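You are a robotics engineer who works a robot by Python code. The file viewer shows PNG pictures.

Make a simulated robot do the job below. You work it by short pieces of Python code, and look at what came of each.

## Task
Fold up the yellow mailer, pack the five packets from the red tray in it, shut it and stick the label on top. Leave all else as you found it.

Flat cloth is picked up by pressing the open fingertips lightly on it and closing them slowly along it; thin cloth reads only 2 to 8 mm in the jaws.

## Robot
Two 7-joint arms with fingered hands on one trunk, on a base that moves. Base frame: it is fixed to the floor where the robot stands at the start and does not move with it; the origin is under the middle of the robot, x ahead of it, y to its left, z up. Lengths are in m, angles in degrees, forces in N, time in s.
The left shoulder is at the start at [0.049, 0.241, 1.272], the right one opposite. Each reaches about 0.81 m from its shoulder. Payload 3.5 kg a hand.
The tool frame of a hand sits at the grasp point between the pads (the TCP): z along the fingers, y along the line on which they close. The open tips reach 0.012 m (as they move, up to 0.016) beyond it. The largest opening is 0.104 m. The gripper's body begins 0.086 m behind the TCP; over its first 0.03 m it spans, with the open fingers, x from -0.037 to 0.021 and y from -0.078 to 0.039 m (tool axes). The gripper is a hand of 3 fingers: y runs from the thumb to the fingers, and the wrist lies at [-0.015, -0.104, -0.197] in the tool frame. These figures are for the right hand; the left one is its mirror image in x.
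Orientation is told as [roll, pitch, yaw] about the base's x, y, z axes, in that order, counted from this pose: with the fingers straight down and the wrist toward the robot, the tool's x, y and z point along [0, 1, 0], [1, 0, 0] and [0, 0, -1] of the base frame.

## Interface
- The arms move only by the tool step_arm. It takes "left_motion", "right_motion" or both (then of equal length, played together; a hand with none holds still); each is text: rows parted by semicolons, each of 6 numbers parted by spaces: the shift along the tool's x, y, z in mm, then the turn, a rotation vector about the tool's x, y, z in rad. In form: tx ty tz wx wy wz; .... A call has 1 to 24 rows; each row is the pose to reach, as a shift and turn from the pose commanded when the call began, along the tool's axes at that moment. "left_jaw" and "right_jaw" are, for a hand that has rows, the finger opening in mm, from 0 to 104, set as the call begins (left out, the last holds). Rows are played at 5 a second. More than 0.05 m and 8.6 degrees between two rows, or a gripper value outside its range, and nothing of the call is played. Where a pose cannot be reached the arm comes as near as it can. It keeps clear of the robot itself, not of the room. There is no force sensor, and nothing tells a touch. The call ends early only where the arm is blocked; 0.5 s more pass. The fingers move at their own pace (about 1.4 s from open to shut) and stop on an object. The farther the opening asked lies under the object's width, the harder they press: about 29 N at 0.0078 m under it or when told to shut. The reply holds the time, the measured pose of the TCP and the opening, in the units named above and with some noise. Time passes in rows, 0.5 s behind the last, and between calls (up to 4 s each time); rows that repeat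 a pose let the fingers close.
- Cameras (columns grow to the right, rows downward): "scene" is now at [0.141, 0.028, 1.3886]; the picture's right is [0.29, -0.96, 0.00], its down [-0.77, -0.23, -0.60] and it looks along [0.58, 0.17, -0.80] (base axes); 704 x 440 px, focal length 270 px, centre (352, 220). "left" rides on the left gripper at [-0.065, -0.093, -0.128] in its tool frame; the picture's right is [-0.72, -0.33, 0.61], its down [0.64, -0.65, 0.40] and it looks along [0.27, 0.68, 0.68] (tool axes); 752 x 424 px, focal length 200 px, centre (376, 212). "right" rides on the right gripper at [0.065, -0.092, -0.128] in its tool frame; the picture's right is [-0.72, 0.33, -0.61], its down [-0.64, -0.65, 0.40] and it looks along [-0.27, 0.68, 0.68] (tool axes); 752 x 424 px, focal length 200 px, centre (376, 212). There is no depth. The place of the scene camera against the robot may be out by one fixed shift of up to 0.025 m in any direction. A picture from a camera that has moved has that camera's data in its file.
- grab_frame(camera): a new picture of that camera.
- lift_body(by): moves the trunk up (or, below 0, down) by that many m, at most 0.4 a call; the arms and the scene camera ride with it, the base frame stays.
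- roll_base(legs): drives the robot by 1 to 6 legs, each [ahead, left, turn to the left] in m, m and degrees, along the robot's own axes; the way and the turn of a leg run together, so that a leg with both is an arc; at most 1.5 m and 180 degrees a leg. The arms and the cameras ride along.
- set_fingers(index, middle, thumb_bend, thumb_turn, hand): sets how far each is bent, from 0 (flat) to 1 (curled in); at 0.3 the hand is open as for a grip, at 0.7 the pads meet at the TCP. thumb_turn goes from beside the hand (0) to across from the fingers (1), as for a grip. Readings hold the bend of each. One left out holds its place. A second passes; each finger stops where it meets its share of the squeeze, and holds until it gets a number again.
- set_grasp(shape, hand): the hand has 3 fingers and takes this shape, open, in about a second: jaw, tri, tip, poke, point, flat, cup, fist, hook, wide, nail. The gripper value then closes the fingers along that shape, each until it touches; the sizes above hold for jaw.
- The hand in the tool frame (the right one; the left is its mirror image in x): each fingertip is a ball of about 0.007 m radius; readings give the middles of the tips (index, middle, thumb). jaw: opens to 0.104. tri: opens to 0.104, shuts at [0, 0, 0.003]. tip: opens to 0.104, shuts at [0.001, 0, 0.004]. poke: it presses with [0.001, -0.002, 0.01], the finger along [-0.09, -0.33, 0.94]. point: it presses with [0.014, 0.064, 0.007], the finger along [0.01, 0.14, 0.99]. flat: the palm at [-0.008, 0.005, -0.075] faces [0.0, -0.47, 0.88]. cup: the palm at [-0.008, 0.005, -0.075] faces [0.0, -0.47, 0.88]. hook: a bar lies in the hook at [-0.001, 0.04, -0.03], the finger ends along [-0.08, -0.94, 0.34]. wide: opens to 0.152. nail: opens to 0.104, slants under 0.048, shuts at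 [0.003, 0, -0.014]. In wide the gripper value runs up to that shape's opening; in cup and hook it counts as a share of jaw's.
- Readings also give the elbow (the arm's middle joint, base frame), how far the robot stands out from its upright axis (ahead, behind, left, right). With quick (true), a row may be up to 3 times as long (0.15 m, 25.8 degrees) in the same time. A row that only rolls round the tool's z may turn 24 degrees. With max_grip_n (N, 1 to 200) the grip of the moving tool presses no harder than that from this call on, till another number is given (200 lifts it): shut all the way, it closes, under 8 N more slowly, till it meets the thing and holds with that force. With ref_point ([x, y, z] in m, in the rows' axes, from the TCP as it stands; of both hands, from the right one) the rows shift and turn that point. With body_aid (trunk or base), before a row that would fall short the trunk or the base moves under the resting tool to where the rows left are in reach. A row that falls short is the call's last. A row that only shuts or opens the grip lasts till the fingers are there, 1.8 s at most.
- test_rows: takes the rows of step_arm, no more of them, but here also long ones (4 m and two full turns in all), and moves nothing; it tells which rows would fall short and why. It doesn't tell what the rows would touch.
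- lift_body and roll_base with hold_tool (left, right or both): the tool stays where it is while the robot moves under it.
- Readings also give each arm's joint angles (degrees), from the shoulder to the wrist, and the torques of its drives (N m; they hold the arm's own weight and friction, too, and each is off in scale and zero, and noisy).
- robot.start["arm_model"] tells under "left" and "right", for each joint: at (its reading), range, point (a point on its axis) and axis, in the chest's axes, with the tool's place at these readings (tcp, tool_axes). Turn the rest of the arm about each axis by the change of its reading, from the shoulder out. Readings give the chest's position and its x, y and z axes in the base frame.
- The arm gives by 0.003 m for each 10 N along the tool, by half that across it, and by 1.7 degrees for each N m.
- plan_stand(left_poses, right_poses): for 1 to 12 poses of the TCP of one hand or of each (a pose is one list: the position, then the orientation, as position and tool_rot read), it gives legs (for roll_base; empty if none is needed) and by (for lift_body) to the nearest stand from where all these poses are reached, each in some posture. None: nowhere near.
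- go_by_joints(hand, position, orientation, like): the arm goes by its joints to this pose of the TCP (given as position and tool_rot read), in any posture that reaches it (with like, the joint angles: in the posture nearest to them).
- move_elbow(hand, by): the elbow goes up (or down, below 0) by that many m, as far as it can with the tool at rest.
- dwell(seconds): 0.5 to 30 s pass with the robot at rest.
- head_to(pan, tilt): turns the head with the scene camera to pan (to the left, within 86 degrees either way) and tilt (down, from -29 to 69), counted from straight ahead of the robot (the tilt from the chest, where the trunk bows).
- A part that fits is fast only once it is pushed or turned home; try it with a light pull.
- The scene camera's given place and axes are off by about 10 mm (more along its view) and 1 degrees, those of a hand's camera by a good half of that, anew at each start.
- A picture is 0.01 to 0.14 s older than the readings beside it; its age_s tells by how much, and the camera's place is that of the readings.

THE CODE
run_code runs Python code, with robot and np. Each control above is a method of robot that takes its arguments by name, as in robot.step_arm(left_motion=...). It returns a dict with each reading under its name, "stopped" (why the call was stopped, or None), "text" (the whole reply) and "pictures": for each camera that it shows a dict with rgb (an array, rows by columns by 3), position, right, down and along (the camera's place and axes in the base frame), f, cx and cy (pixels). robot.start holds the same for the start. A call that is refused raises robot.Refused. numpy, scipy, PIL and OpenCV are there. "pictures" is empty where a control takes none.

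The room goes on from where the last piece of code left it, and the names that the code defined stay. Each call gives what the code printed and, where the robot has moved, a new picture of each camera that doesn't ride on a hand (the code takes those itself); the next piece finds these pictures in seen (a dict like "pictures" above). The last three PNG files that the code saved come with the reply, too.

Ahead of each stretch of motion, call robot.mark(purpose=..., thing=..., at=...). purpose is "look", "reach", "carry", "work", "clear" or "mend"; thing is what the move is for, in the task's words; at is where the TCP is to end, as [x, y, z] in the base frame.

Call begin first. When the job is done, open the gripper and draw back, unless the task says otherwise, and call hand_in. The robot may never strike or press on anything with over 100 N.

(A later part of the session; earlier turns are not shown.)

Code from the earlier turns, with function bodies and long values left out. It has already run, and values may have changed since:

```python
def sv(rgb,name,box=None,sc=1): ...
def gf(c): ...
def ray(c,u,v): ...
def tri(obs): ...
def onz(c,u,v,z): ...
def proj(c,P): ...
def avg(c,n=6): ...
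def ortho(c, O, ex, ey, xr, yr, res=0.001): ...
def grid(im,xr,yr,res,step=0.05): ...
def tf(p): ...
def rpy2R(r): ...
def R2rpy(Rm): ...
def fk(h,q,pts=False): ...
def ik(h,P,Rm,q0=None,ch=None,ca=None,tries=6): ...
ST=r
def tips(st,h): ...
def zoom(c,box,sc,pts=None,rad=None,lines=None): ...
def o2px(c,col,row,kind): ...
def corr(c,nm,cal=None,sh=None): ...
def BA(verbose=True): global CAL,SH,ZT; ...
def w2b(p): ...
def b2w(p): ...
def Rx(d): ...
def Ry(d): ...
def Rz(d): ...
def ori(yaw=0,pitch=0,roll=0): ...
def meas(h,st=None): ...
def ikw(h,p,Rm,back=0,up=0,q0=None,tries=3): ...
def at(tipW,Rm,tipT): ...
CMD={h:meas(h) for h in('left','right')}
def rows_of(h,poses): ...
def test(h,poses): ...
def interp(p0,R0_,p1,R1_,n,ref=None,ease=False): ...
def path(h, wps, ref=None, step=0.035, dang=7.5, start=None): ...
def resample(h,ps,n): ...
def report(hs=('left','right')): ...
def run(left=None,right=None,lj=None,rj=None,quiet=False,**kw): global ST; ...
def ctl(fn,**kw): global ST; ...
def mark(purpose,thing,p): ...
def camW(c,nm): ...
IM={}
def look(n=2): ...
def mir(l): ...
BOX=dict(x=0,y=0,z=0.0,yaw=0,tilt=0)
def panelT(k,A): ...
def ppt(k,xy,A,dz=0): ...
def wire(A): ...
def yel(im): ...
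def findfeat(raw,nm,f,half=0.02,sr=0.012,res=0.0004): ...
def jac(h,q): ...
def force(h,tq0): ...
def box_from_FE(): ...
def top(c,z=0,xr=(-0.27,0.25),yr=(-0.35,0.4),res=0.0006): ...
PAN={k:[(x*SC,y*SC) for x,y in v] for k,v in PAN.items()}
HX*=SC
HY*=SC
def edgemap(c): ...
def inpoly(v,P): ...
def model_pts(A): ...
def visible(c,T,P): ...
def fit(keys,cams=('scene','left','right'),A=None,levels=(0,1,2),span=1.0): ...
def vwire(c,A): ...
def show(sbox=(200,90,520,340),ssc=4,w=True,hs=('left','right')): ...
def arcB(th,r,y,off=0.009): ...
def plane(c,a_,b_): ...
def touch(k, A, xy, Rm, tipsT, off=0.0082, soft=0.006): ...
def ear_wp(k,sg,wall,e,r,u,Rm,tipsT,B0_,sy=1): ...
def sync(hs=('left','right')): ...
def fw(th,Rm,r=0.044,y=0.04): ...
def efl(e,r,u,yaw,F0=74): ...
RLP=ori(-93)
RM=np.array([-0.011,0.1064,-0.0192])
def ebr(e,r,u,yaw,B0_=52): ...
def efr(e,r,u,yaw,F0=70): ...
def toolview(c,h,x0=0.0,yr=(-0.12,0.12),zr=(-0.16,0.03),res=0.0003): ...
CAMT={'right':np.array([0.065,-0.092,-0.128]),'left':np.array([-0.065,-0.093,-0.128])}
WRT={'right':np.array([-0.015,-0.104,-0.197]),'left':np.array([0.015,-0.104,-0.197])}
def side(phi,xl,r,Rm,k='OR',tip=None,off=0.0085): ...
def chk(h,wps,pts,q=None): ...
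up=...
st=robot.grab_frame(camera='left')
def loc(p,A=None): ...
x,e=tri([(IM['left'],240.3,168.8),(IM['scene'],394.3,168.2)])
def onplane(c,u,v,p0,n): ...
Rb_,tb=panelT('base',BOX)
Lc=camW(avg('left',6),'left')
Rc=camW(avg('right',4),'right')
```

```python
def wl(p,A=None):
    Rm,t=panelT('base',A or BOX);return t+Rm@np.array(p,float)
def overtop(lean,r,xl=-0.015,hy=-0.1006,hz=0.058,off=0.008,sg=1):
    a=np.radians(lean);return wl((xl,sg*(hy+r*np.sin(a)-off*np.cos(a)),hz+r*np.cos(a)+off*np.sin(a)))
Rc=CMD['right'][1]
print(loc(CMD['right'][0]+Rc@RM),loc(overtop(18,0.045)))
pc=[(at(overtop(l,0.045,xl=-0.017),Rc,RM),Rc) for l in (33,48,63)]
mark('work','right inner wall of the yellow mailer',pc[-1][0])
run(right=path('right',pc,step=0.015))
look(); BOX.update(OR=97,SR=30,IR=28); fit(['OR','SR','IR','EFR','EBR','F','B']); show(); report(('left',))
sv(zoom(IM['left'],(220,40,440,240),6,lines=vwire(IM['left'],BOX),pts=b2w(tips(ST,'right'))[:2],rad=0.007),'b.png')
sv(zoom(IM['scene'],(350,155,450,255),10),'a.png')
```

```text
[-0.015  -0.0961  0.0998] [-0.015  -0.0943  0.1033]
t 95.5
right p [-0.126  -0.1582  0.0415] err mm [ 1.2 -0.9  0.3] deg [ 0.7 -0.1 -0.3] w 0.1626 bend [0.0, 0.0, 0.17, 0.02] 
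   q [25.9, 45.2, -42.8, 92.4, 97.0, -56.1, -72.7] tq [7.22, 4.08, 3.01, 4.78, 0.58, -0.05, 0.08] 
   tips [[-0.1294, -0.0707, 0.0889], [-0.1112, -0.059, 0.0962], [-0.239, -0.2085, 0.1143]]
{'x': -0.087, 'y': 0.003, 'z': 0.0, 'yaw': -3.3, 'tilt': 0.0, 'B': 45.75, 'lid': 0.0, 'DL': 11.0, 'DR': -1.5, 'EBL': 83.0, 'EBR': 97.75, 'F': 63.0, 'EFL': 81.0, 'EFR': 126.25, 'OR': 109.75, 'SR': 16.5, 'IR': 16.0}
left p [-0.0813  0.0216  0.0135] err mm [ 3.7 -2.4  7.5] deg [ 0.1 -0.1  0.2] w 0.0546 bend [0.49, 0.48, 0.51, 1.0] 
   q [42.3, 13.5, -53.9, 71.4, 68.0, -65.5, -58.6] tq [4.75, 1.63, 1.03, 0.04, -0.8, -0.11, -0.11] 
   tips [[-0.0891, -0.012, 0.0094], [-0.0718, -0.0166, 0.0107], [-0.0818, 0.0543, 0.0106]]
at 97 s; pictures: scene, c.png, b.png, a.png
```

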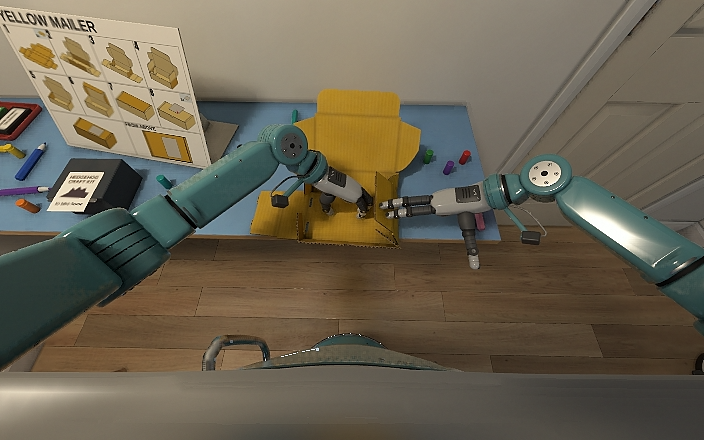

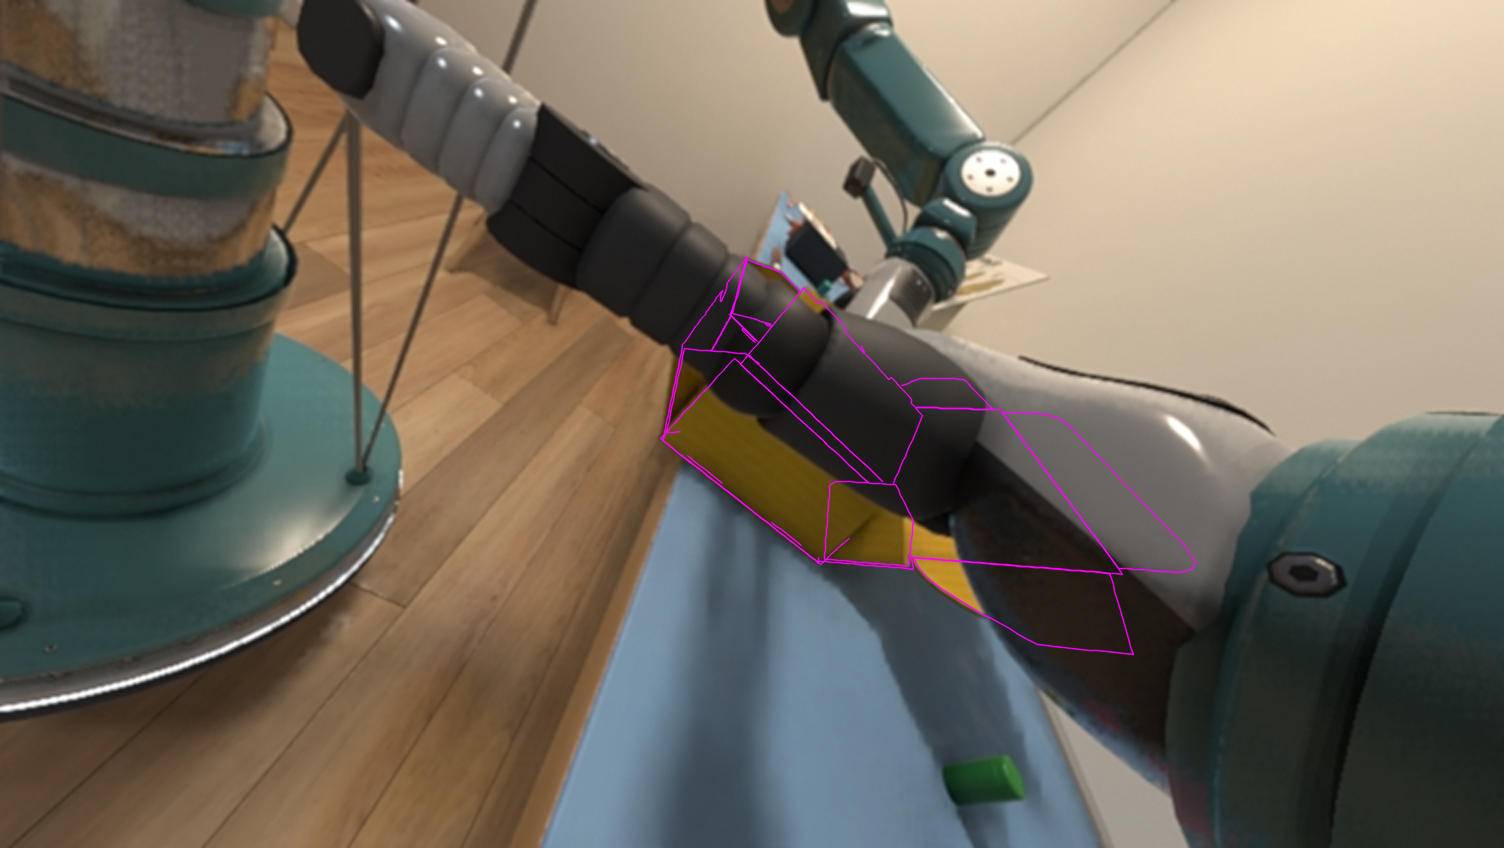

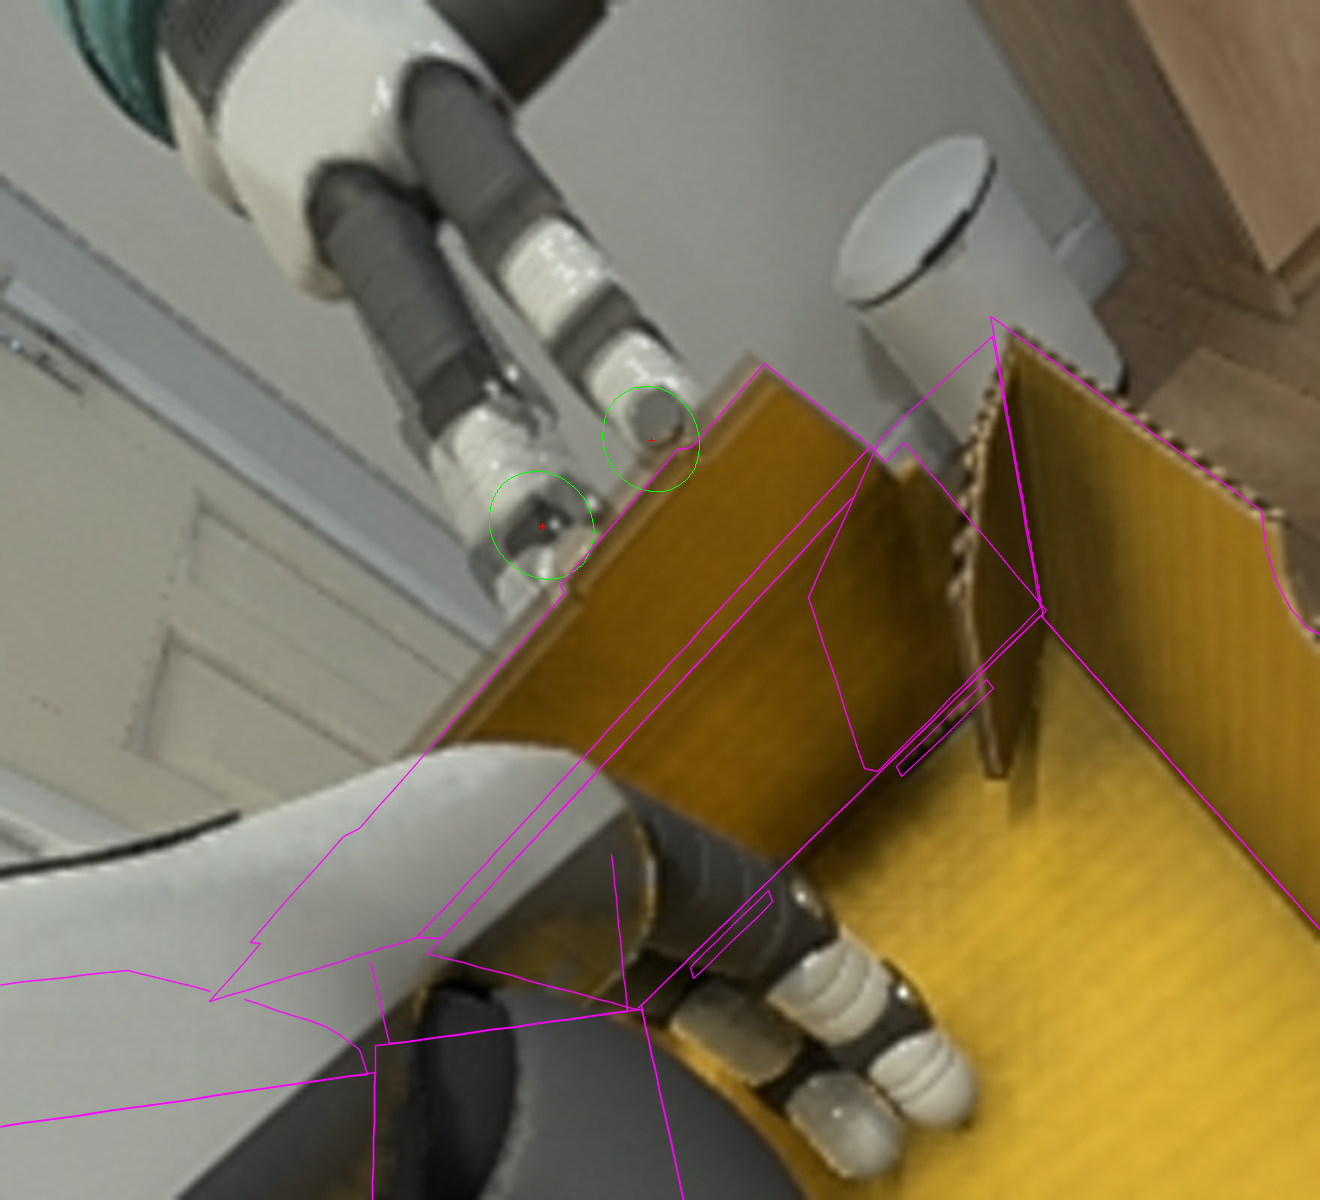

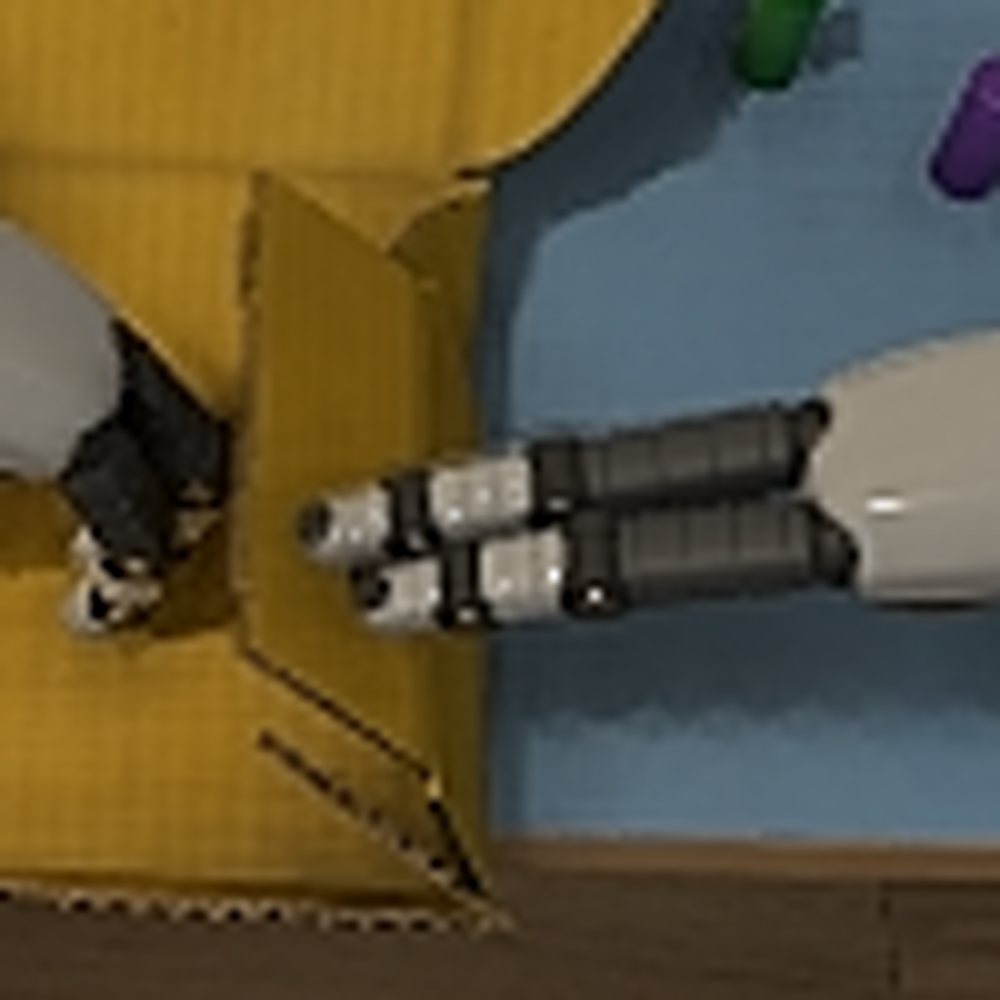

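```python
Rh=ori(86.7,-40)
hov=(at(wl((0.005,-0.185,0.125)),Rh,(0,0.047,0.004)),Rh)
ret=[(at(wl((-0.015,-0.088,0.103)),Rc,RM),Rc,0.025),(at(wl((-0.015,-0.125,0.107)),Rc,RM),Rc,0.025),(at(wl((-0.005,-0.165,0.108)),ori(86,-20),RM),ori(86,-20),0.025),hov+(0.035,)]
chk('right',ret,dict(M=RM,cam=CAMT['right']))
TP=np.array([0,0,0.0035])
def earp(k,wall,ang,roll,u=0.031,r=0.043,e=87,dz=0):
    Rm=ori(-90+BOX['yaw'],0,roll);sg=1 if wall=='B' else -1
    return (at(ppt(k,(sg*(HX+u),0.1043+r),{**BOX,k:e,wall:ang})+[0,0,dz],Rm,TP),Rm)
chk('left',[earp('EFL','F',63,0),earp('EFL','F',85,-22),earp('EBL','B',44,-20),earp('EBL','B',91,27)],dict(T=TP,cam=CAMT['left'],wr=WRT['left']))
mark('clear','right side wall of the yellow mailer',hov[0])
run(right=path('right',ret),quiet=True)
ctl('set_fingers',hand='right',index=0.40,middle=0.40,thumb_bend=0.68,thumb_turn=1.0)
print(ST['right_fingertips'],ST['right_bend'])
look(); BOX.update(OR=60,SR=10,IR=10,EFR=85,EBR=85); fit(['OR','SR','IR','EFR','EBR','F','B','EFL','EBL'],span=1.5); show()
```

```text
M[-0.107 -0.084  0.103] cam[-0.202 -0.295  0.161] 0.0 [ 26.  49. -41.  94.  99. -58. -73.]
M[-0.109 -0.121  0.107] cam[-0.204 -0.332  0.165] 0.0 [ 24.  53. -38.  93. 104. -61. -78.]
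M[-0.101 -0.161  0.108] cam[-0.193 -0.379  0.142] 0.0 [ 24.  50. -33.  80. 114. -69. -93.]
M[-0.08  -0.152  0.181] cam[-0.169 -0.369  0.137] 0.0 [  27.   42.  -28.   67.  127.  -80. -101.]
T[-0.12   0.112  0.047] cam[-0.18   0.208  0.179] wr[-0.099  0.215  0.248] 0.0 [ 36.  32. -49.  94.  74. -71. -55.]
T[-0.105  0.111  0.035] cam[-0.11   0.204  0.181] wr[-0.01   0.209  0.215] 0.0 [ 48.  18. -49.  59.  84. -87. -62.]
T[-0.025  0.106  0.052] cam[-0.035  0.2    0.198] wr[0.064 0.205 0.236] 4.8 [ 67.  -1. -38.  11.  73. -87. -86.]
T[-0.061  0.108  0.03 ] cam[-0.173  0.208  0.118] wr[-0.132  0.217  0.216] 0.0 [ 19.  22. -30.  97.  52. -61. -77.]
[[0.0057, 0.0536, 0.002], [-0.0114, 0.0611, 0.0072], [0.074, -0.0052, -0.0244]] [0.35, 0.28, 0.71, 0.3]
{'x': -0.087, 'y': 0.003, 'z': 0.0, 'yaw': -3.3, 'tilt': 0.0, 'B': 45.75, 'lid': 0.0, 'DL': 11.0, 'DR': -1.5, 'EBL': 86.75, 'EBR': 97.75, 'F': 61.5, 'EFL': 80.25, 'EFR': 58.0, 'OR': 33.75, 'SR': -4.25, 'IR': -3.5}
at 100 s; pictures: scene, a.png, b.png, c.png
```

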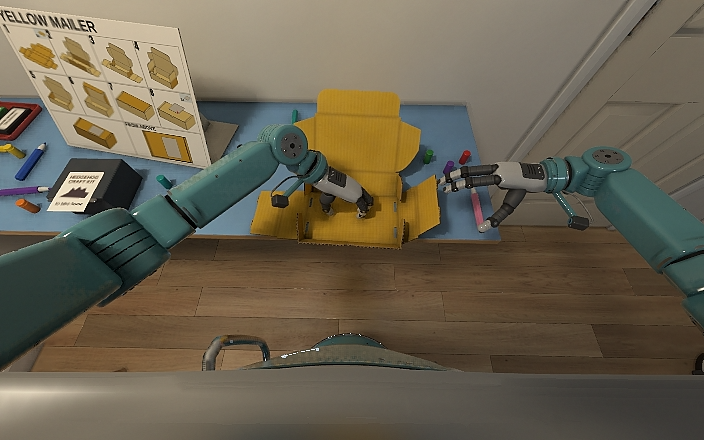

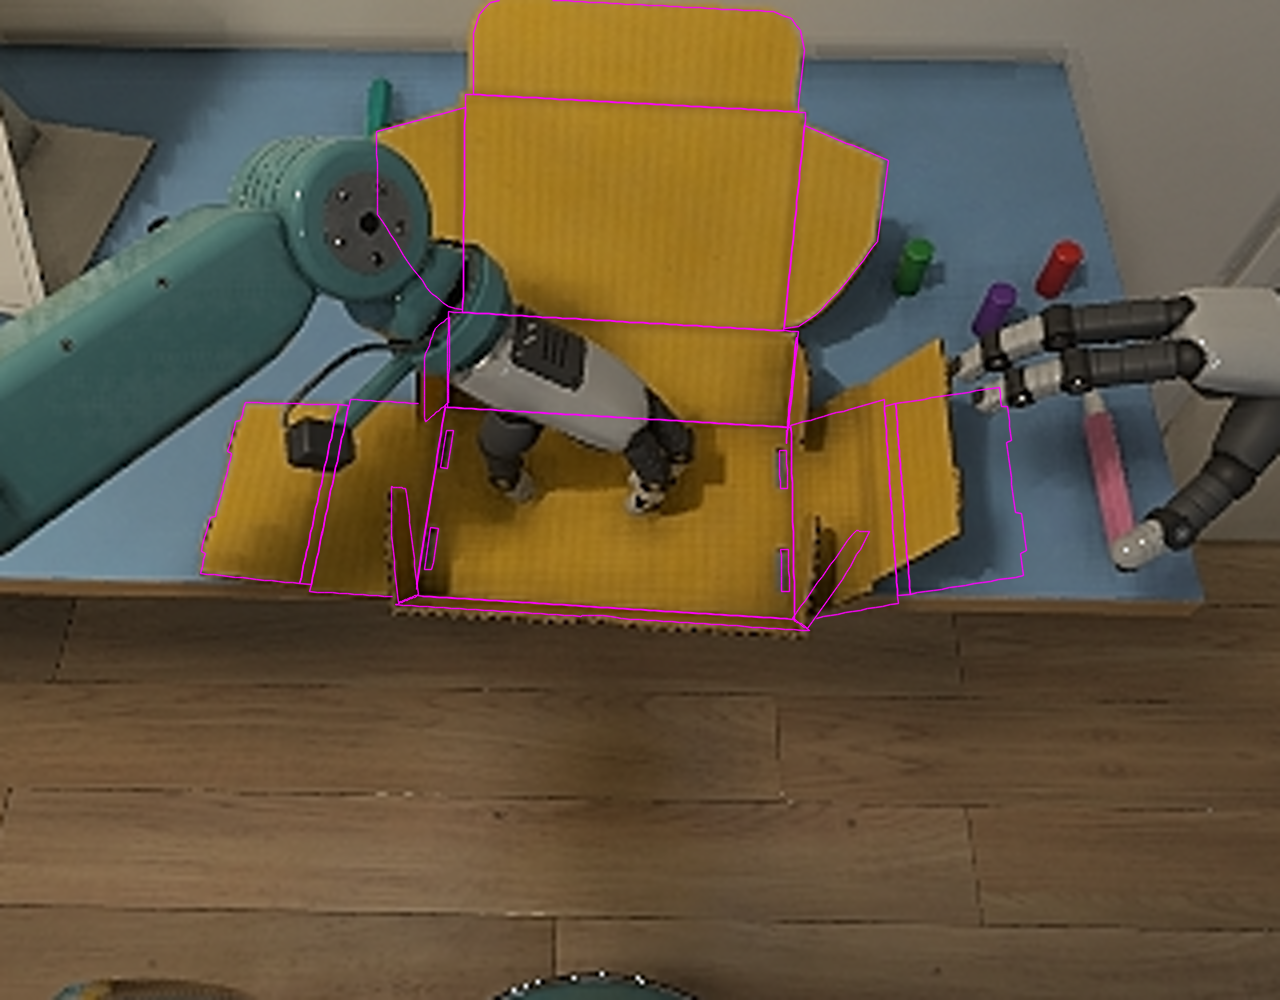

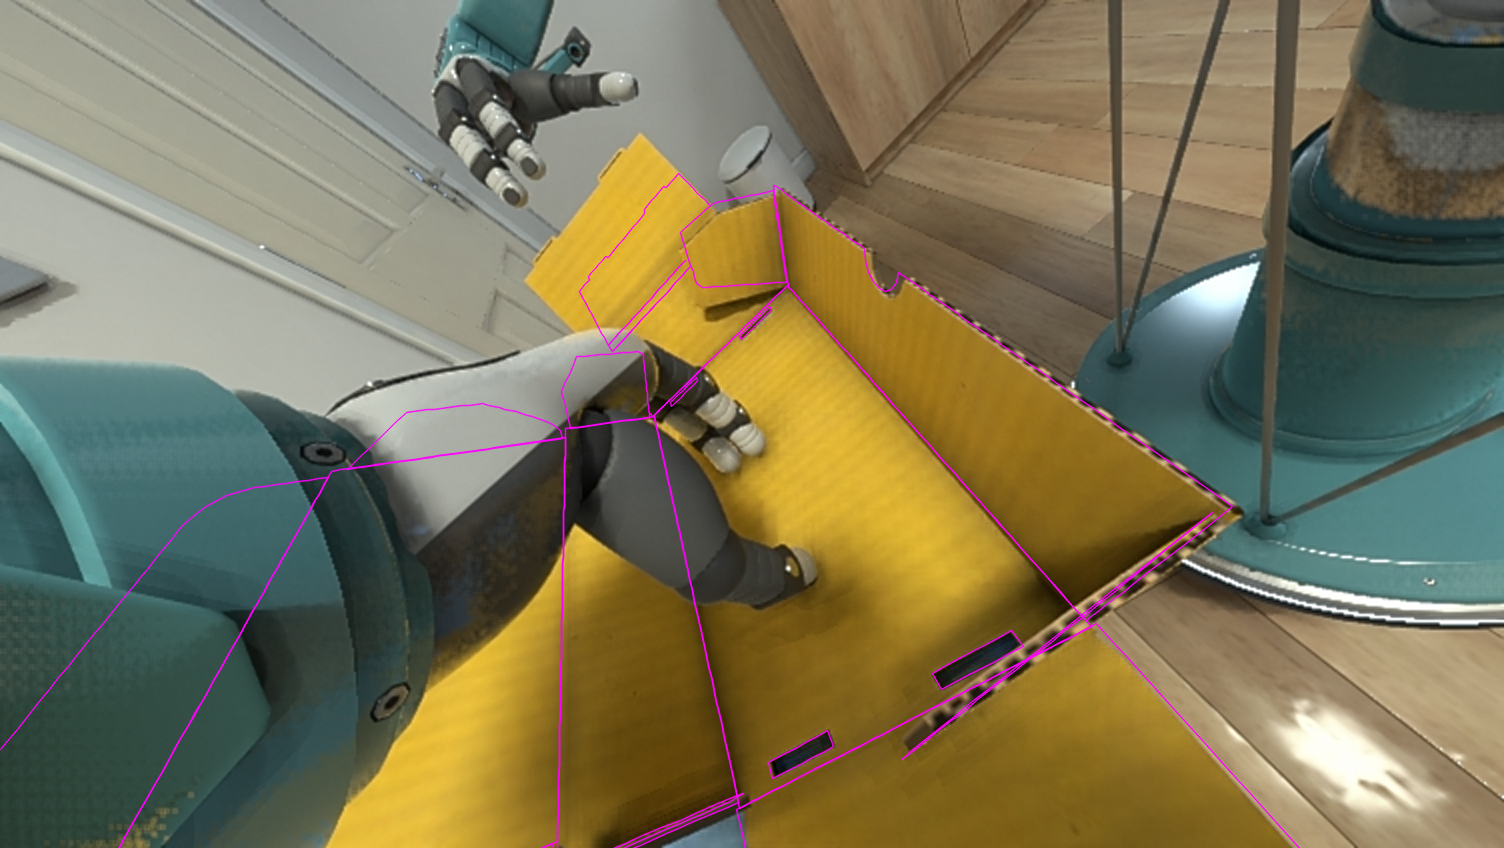

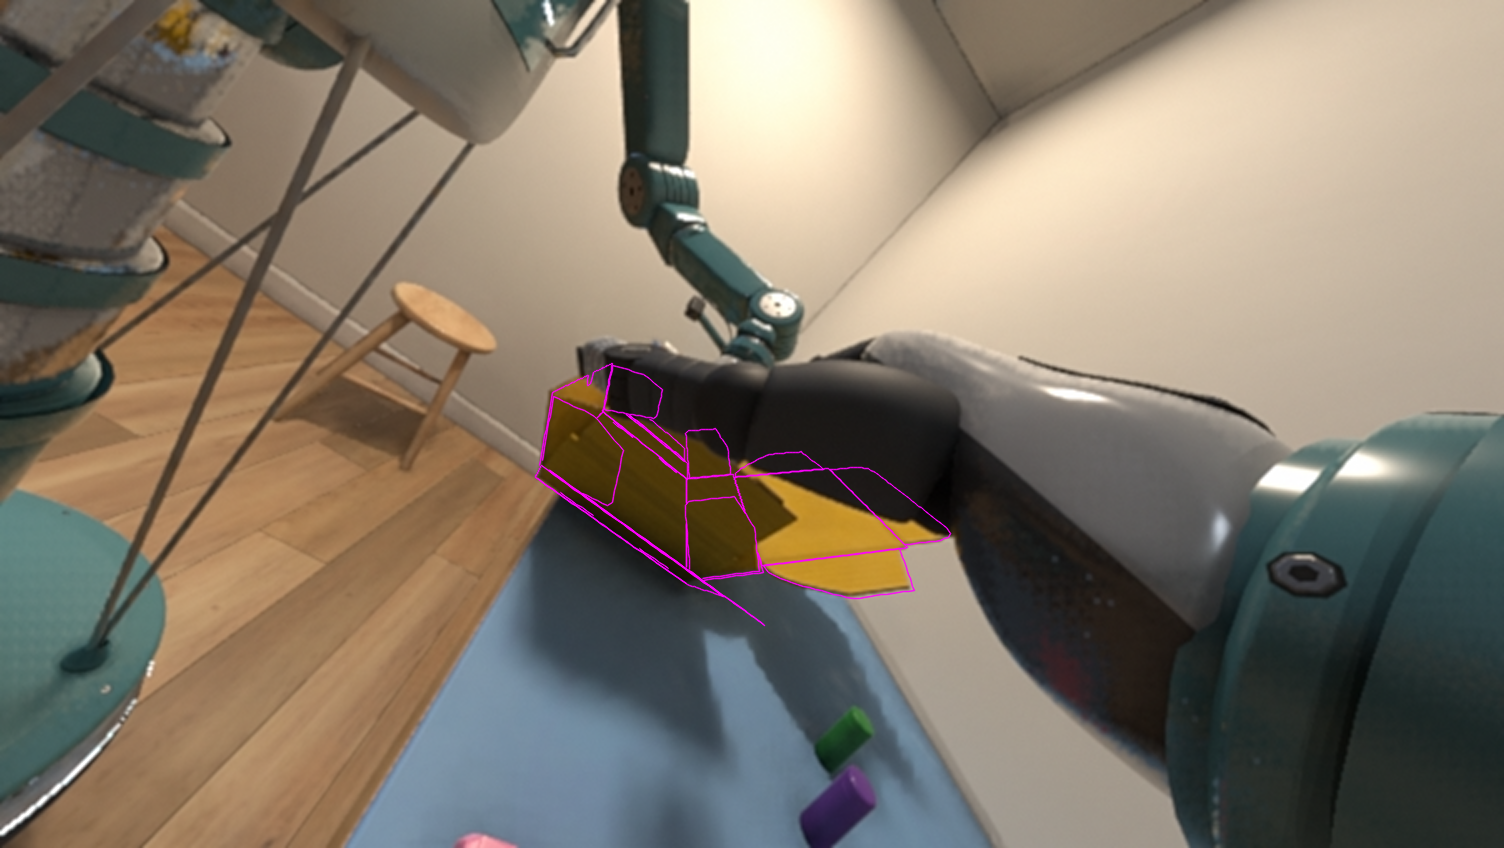

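```python
x,e=tri([(IM['left'],263.5,141),(IM['scene'],435,175),(IM['right'],398.5,259)]);print(loc(x).round(4),e)
x2,e=tri([(IM['left'],320,67),(IM['scene'],439.5,223.75)]);print(loc(x2).round(4),e)
d=loc(x)[1:]-[-HY,-0.0007];print(np.hypot(*d),np.degrees(np.arctan2(d[1],-d[0])))
BOX.update(OR=55,SR=1,IR=1,EFR=85,EBR=85,EBL=83,F=62,B=45)
fit(['OR','SR','F','EFL'],levels=(1,2)); show()
chk('left',[earp('EFL','F',62,5),earp('EFL','F',85,-15),earp('EBL','B',45,-8),earp('EBL','B',45,0),earp('EBL','B',68,17),earp('EBL','B',91,34),earp('EBL','B',91,44)],dict(T=TP,cam=CAMT['left'],wr=WRT['left']))
```

```text
[ 0.0573 -0.1689  0.1009] [1.1, 0.4, 0.9]
[-0.0579 -0.1687  0.1004] [0.4, 0.4]
0.11906184267813916 58.56913791779626
{'x': -0.087, 'y': 0.003, 'z': 0.0, 'yaw': -3.3, 'tilt': 0.0, 'B': 45.0, 'lid': 0.0, 'DL': 11.0, 'DR': -1.5, 'EBL': 83.0, 'EBR': 85.0, 'F': 61.25, 'EFL': 80.25, 'EFR': 85.0, 'OR': 57.25, 'SR': -5.75, 'IR': 1.0}
T[-0.121  0.112  0.048] cam[-0.192  0.209  0.173] wr[-0.118  0.216  0.249] 0.0 [ 34.  34. -49.  99.  70. -67. -55.]
T[-0.105  0.111  0.035] cam[-0.128  0.205  0.178] wr[-0.032  0.211  0.224] 0.0 [ 44.  22. -49.  70.  81. -82. -61.]
T[-0.026  0.106  0.052] cam[-0.066  0.202  0.192] wr[0.023 0.208 0.249] 0.0 [ 54.  14. -48.  51.  81. -80. -72.]
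T[-0.026  0.106  0.052] cam[-0.085  0.203  0.184] wr[-0.005  0.209  0.253] 0.0 [ 50.  19. -48.  65.  77. -74. -69.]
T[-0.045  0.107  0.045] cam[-0.14   0.206  0.152] wr[-0.084  0.214  0.241] 0.0 [ 37.  28. -47.  89.  66. -60. -66.]
T[-0.061  0.108  0.03 ] cam[-0.182  0.208  0.103] wr[-0.154  0.218  0.205] 0.0 [ 24.  33. -45. 100.  52. -44. -69.]
T[-0.061  0.108  0.03 ] cam[-0.193  0.209  0.08 ] wr[-0.183  0.219  0.185] 0.0 [ 18.  33. -44. 102.  44. -34. -72.]
at 100 s; pictures: a.png, b.png, c.png
```

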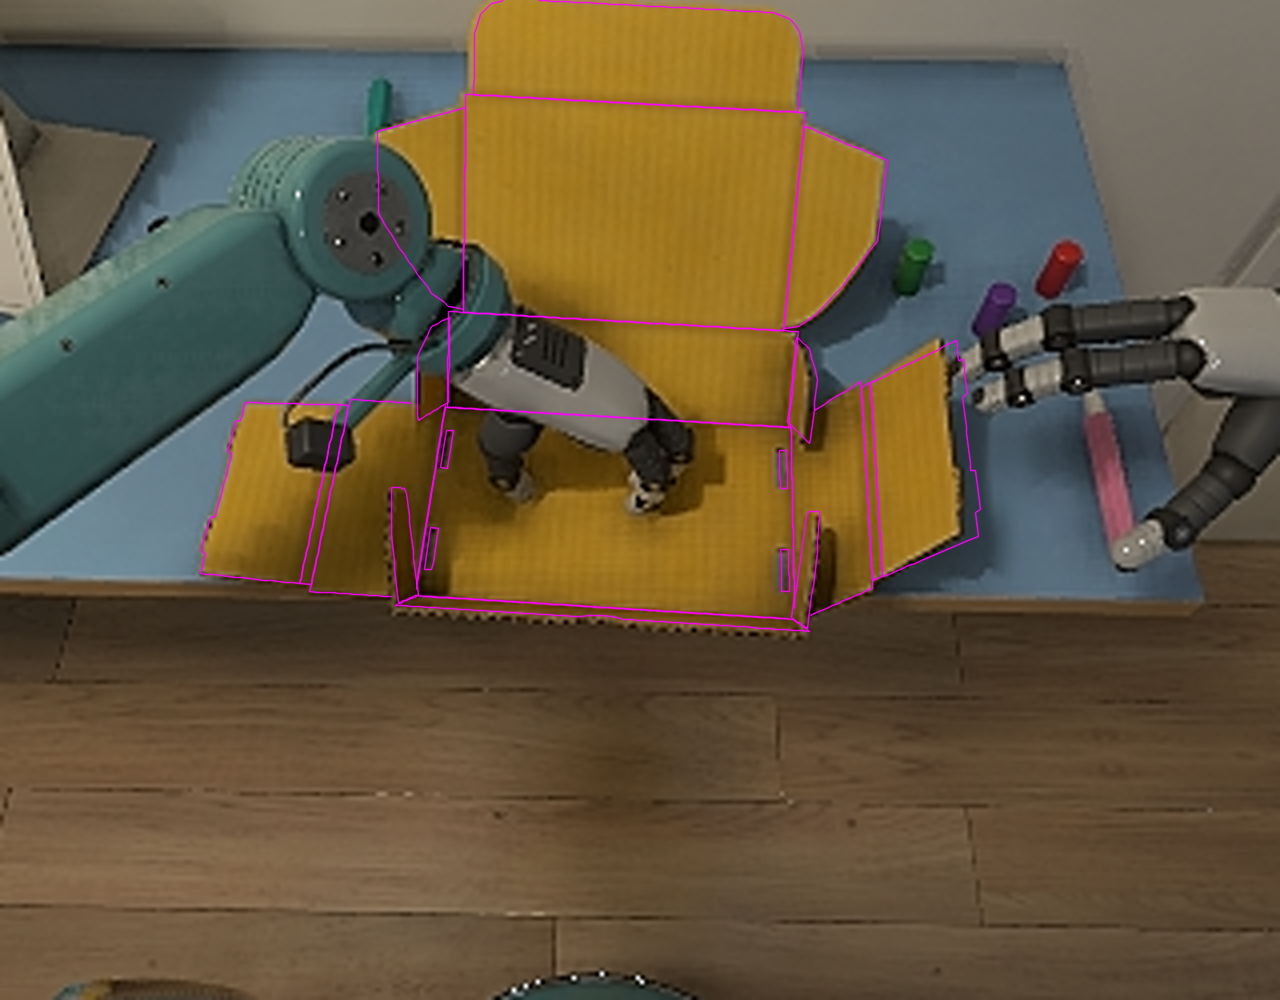

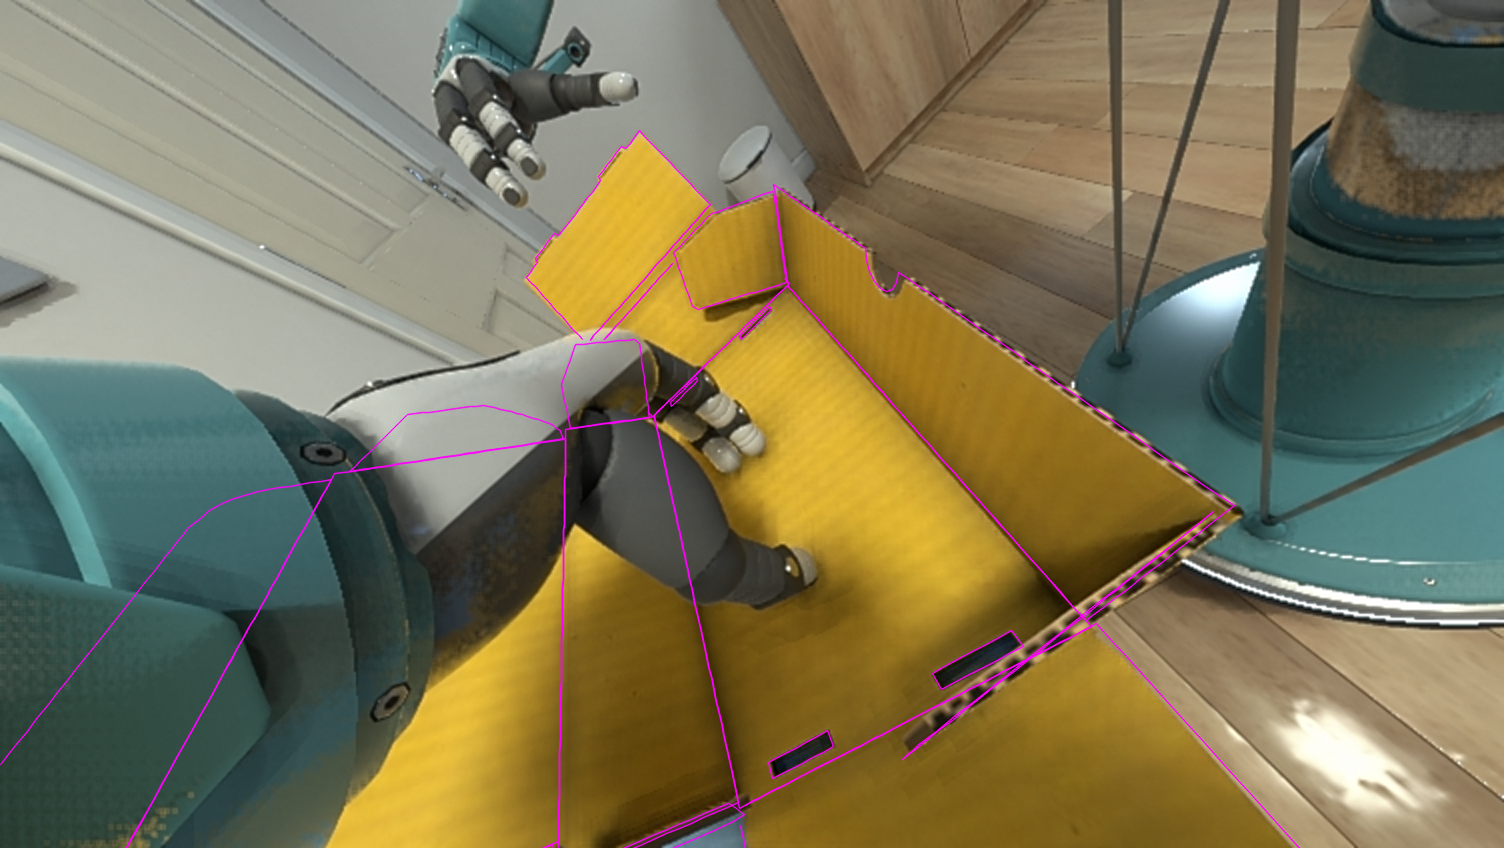

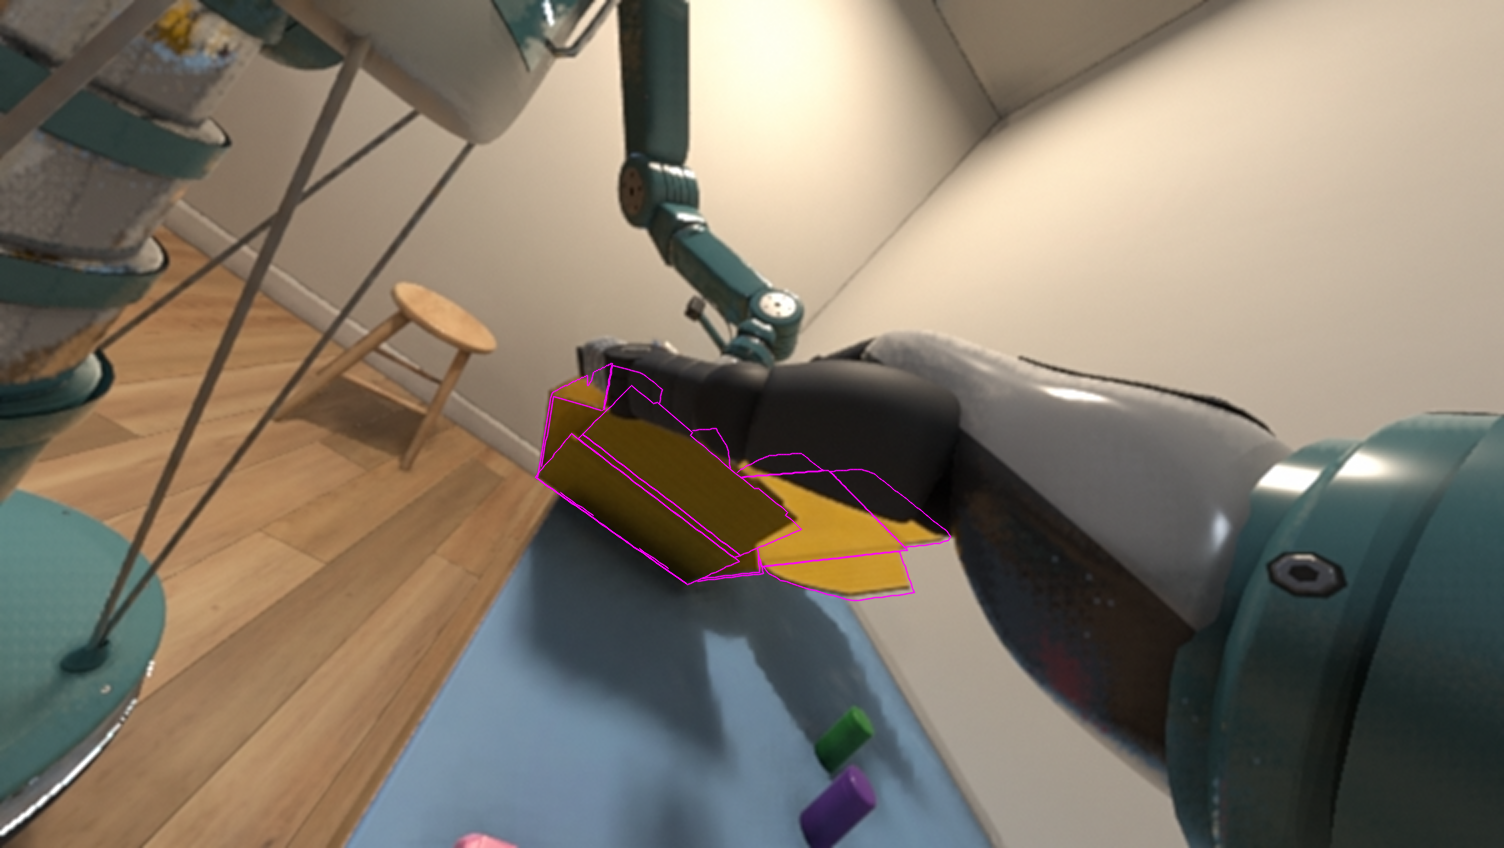

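```python
for k,sg in(('IR',-1),('IL',1)):
    PAN[k]=[(x,y-sg*0.0025 if abs(y)>0.2 else y) for x,y in PAN[k]]
BOX.update(OR=52,SR=7,IR=7,F=61)
g=earp('EFL','F',61,5,e=83)
Rl=ori(-93.3,0,3)
pp=[((-0.088,0.03,0.045),RLP,0.03),((-0.11,0.072,0.084),Rl,0.035),(g[0]+[0,0,0.032],g[1],0.03),g+(0.02,)]
mark('reach','front left ear of the yellow mailer',g[0])
P_=path('left',pp)
run(left=P_[:2],quiet=True)
run(left=P_[2:],lj=36)
look(); show()
print(ST['right_fingertips'],ST['right_bend'])
```

```text
t 103.0
left p [-0.1207  0.1126  0.0514] err mm [ 1.8 -2.2  0.1] deg [0.1 0.1 0.2] w 0.0364 bend [0.57, 0.56, 0.56, 1.0] 
   q [33.7, 33.7, -48.5, 98.6, 69.9, -67.0, -55.3] tq [6.67, 1.98, 5.02, 3.78, 0.39, 0.31, 0.01] 
   tips [[-0.1275, 0.0886, 0.0474], [-0.1105, 0.086, 0.0477], [-0.119, 0.1384, 0.0489]]
[[0.0055, 0.0458, 0.0051], [-0.0104, 0.047, 0.0042], [0.0712, -0.0126, -0.0178]] [0.4, 0.4, 0.75, 0.3]
at 103 s; pictures: scene, a.png, b.png, c.png
```

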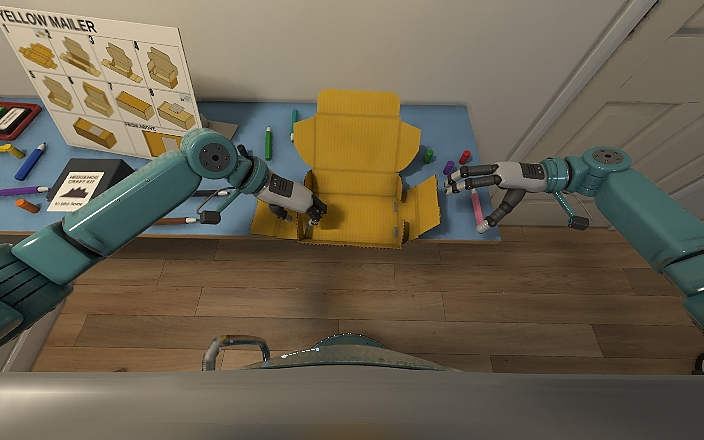

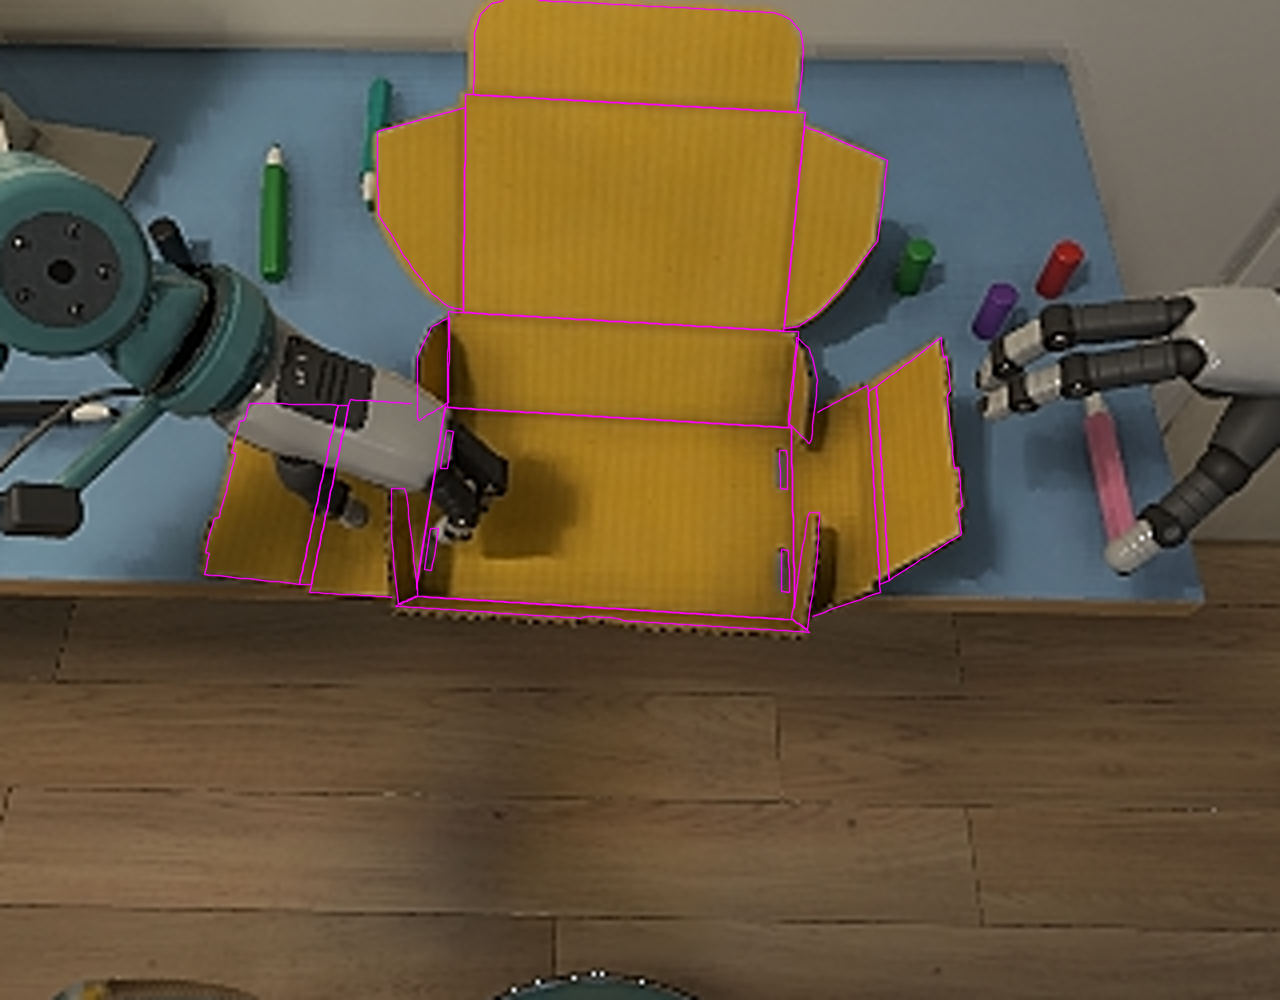

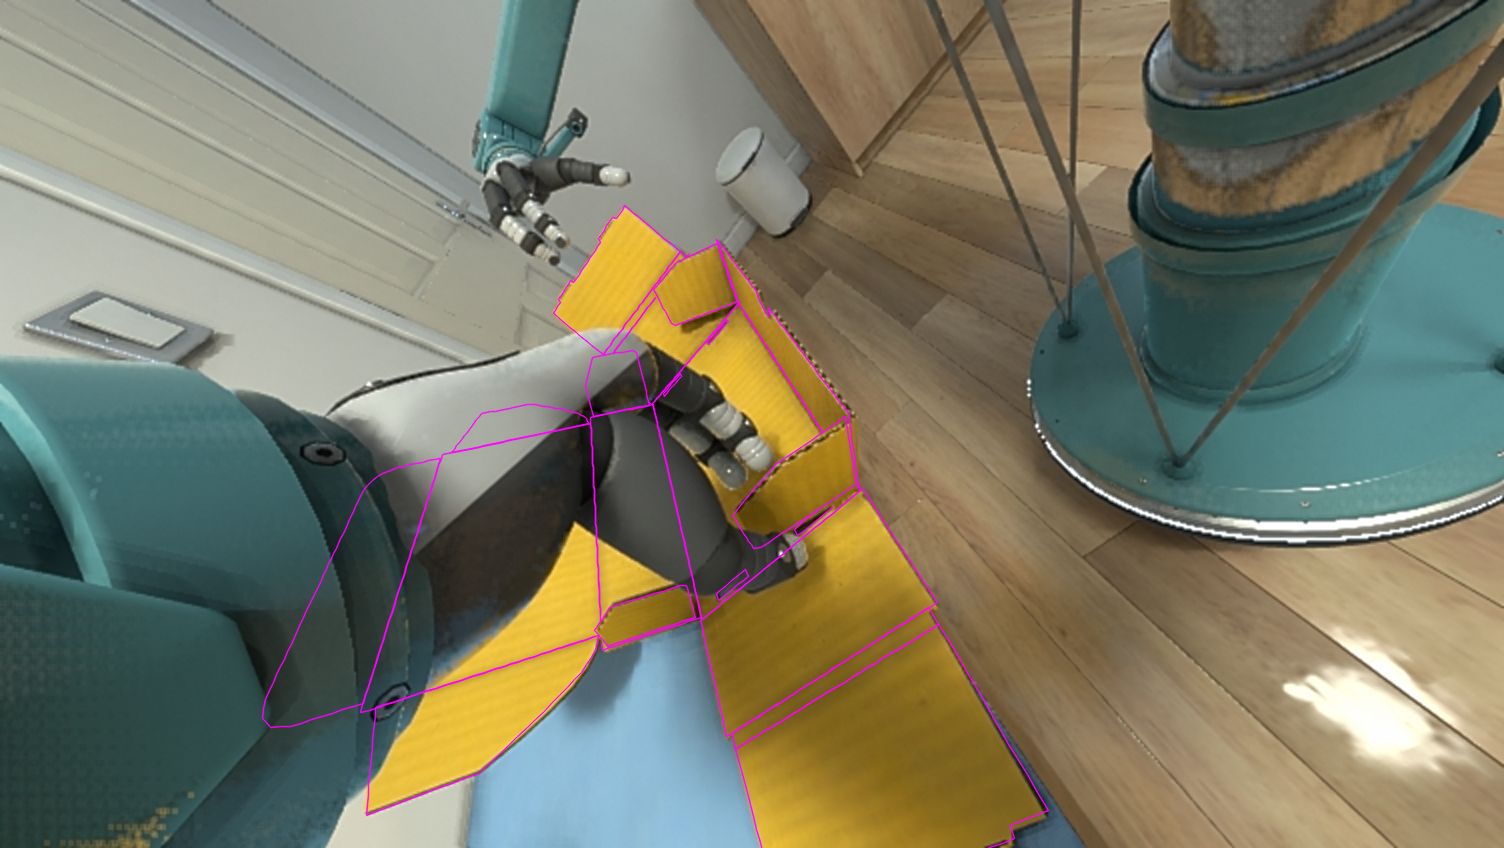

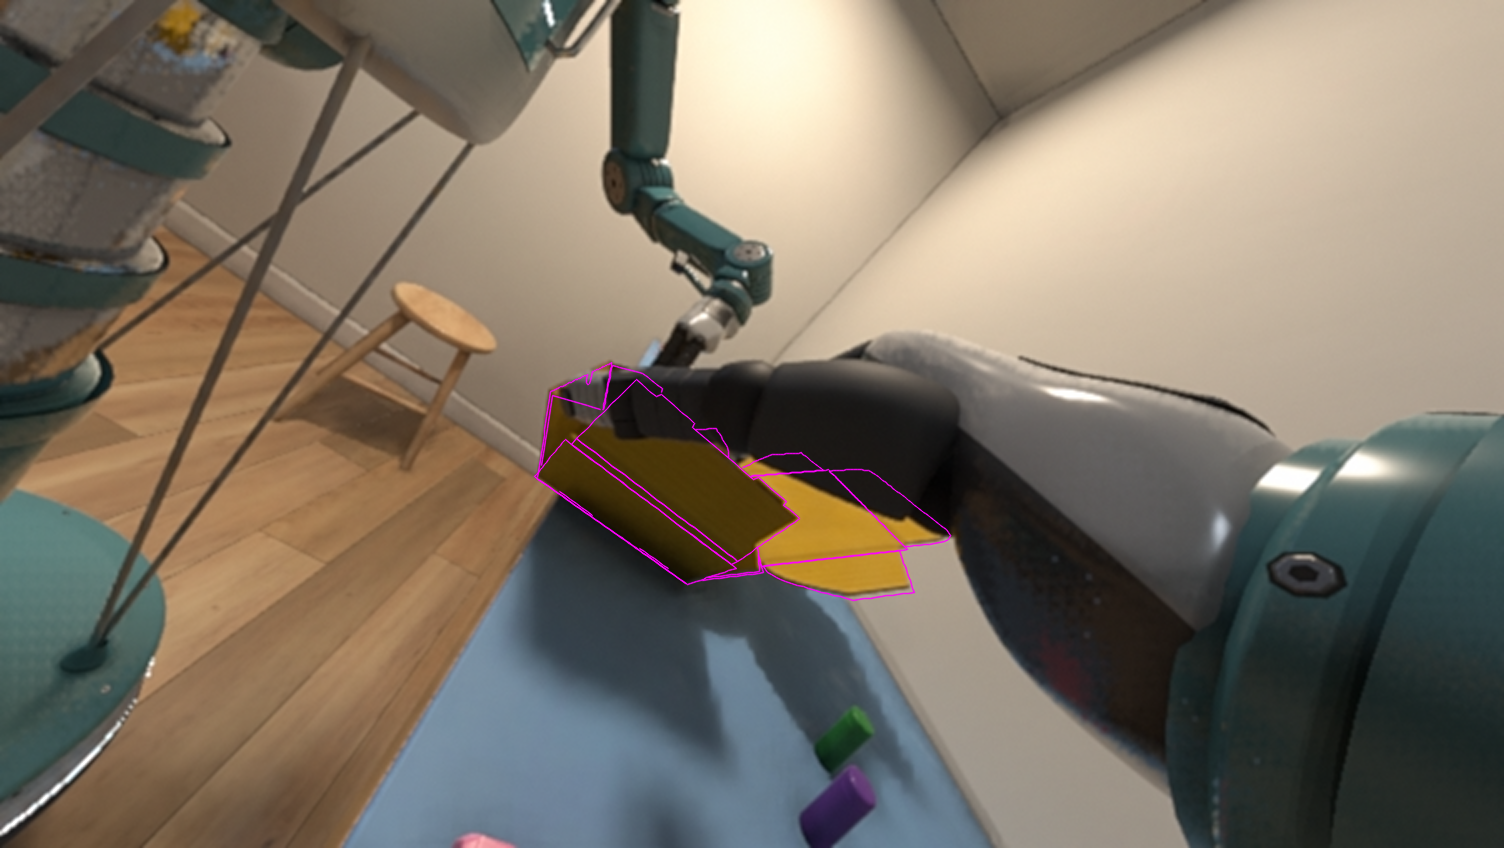

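```python
mark('work','front wall of the yellow mailer',earp('EFL','F',86,-18,e=84)[0])
run(left=[CMD['left']],lj=0,quiet=True); print(ST['left_gripper_width'],ST['t'])
arc=[earp('EFL','F',a,5-(a-61)*0.92,e=84) for a in (68,75,81,86)]
run(left=arc)
look(); BOX['F']=86; BOX['EFL']=84; show()
```

```text
0.0 105.1
t 106.5
left p [-0.1012  0.1122  0.0373] err mm [ 1.8 -0.7  0.1] deg [0.1 0.3 0. ] w 0.0 bend [0.7, 0.7, 0.71, 1.0] 
   q [46.4, 20.1, -50.1, 64.5, 83.5, -83.4, -61.6] tq [9.07, 0.77, 4.13, 3.94, 0.52, 0.0, 0.04] 
   tips [[-0.109, 0.108, 0.0353], [-0.0953, 0.1057, 0.0321], [-0.1015, 0.118, 0.0349]]
at 106 s; pictures: scene, a.png, b.png, c.png
```

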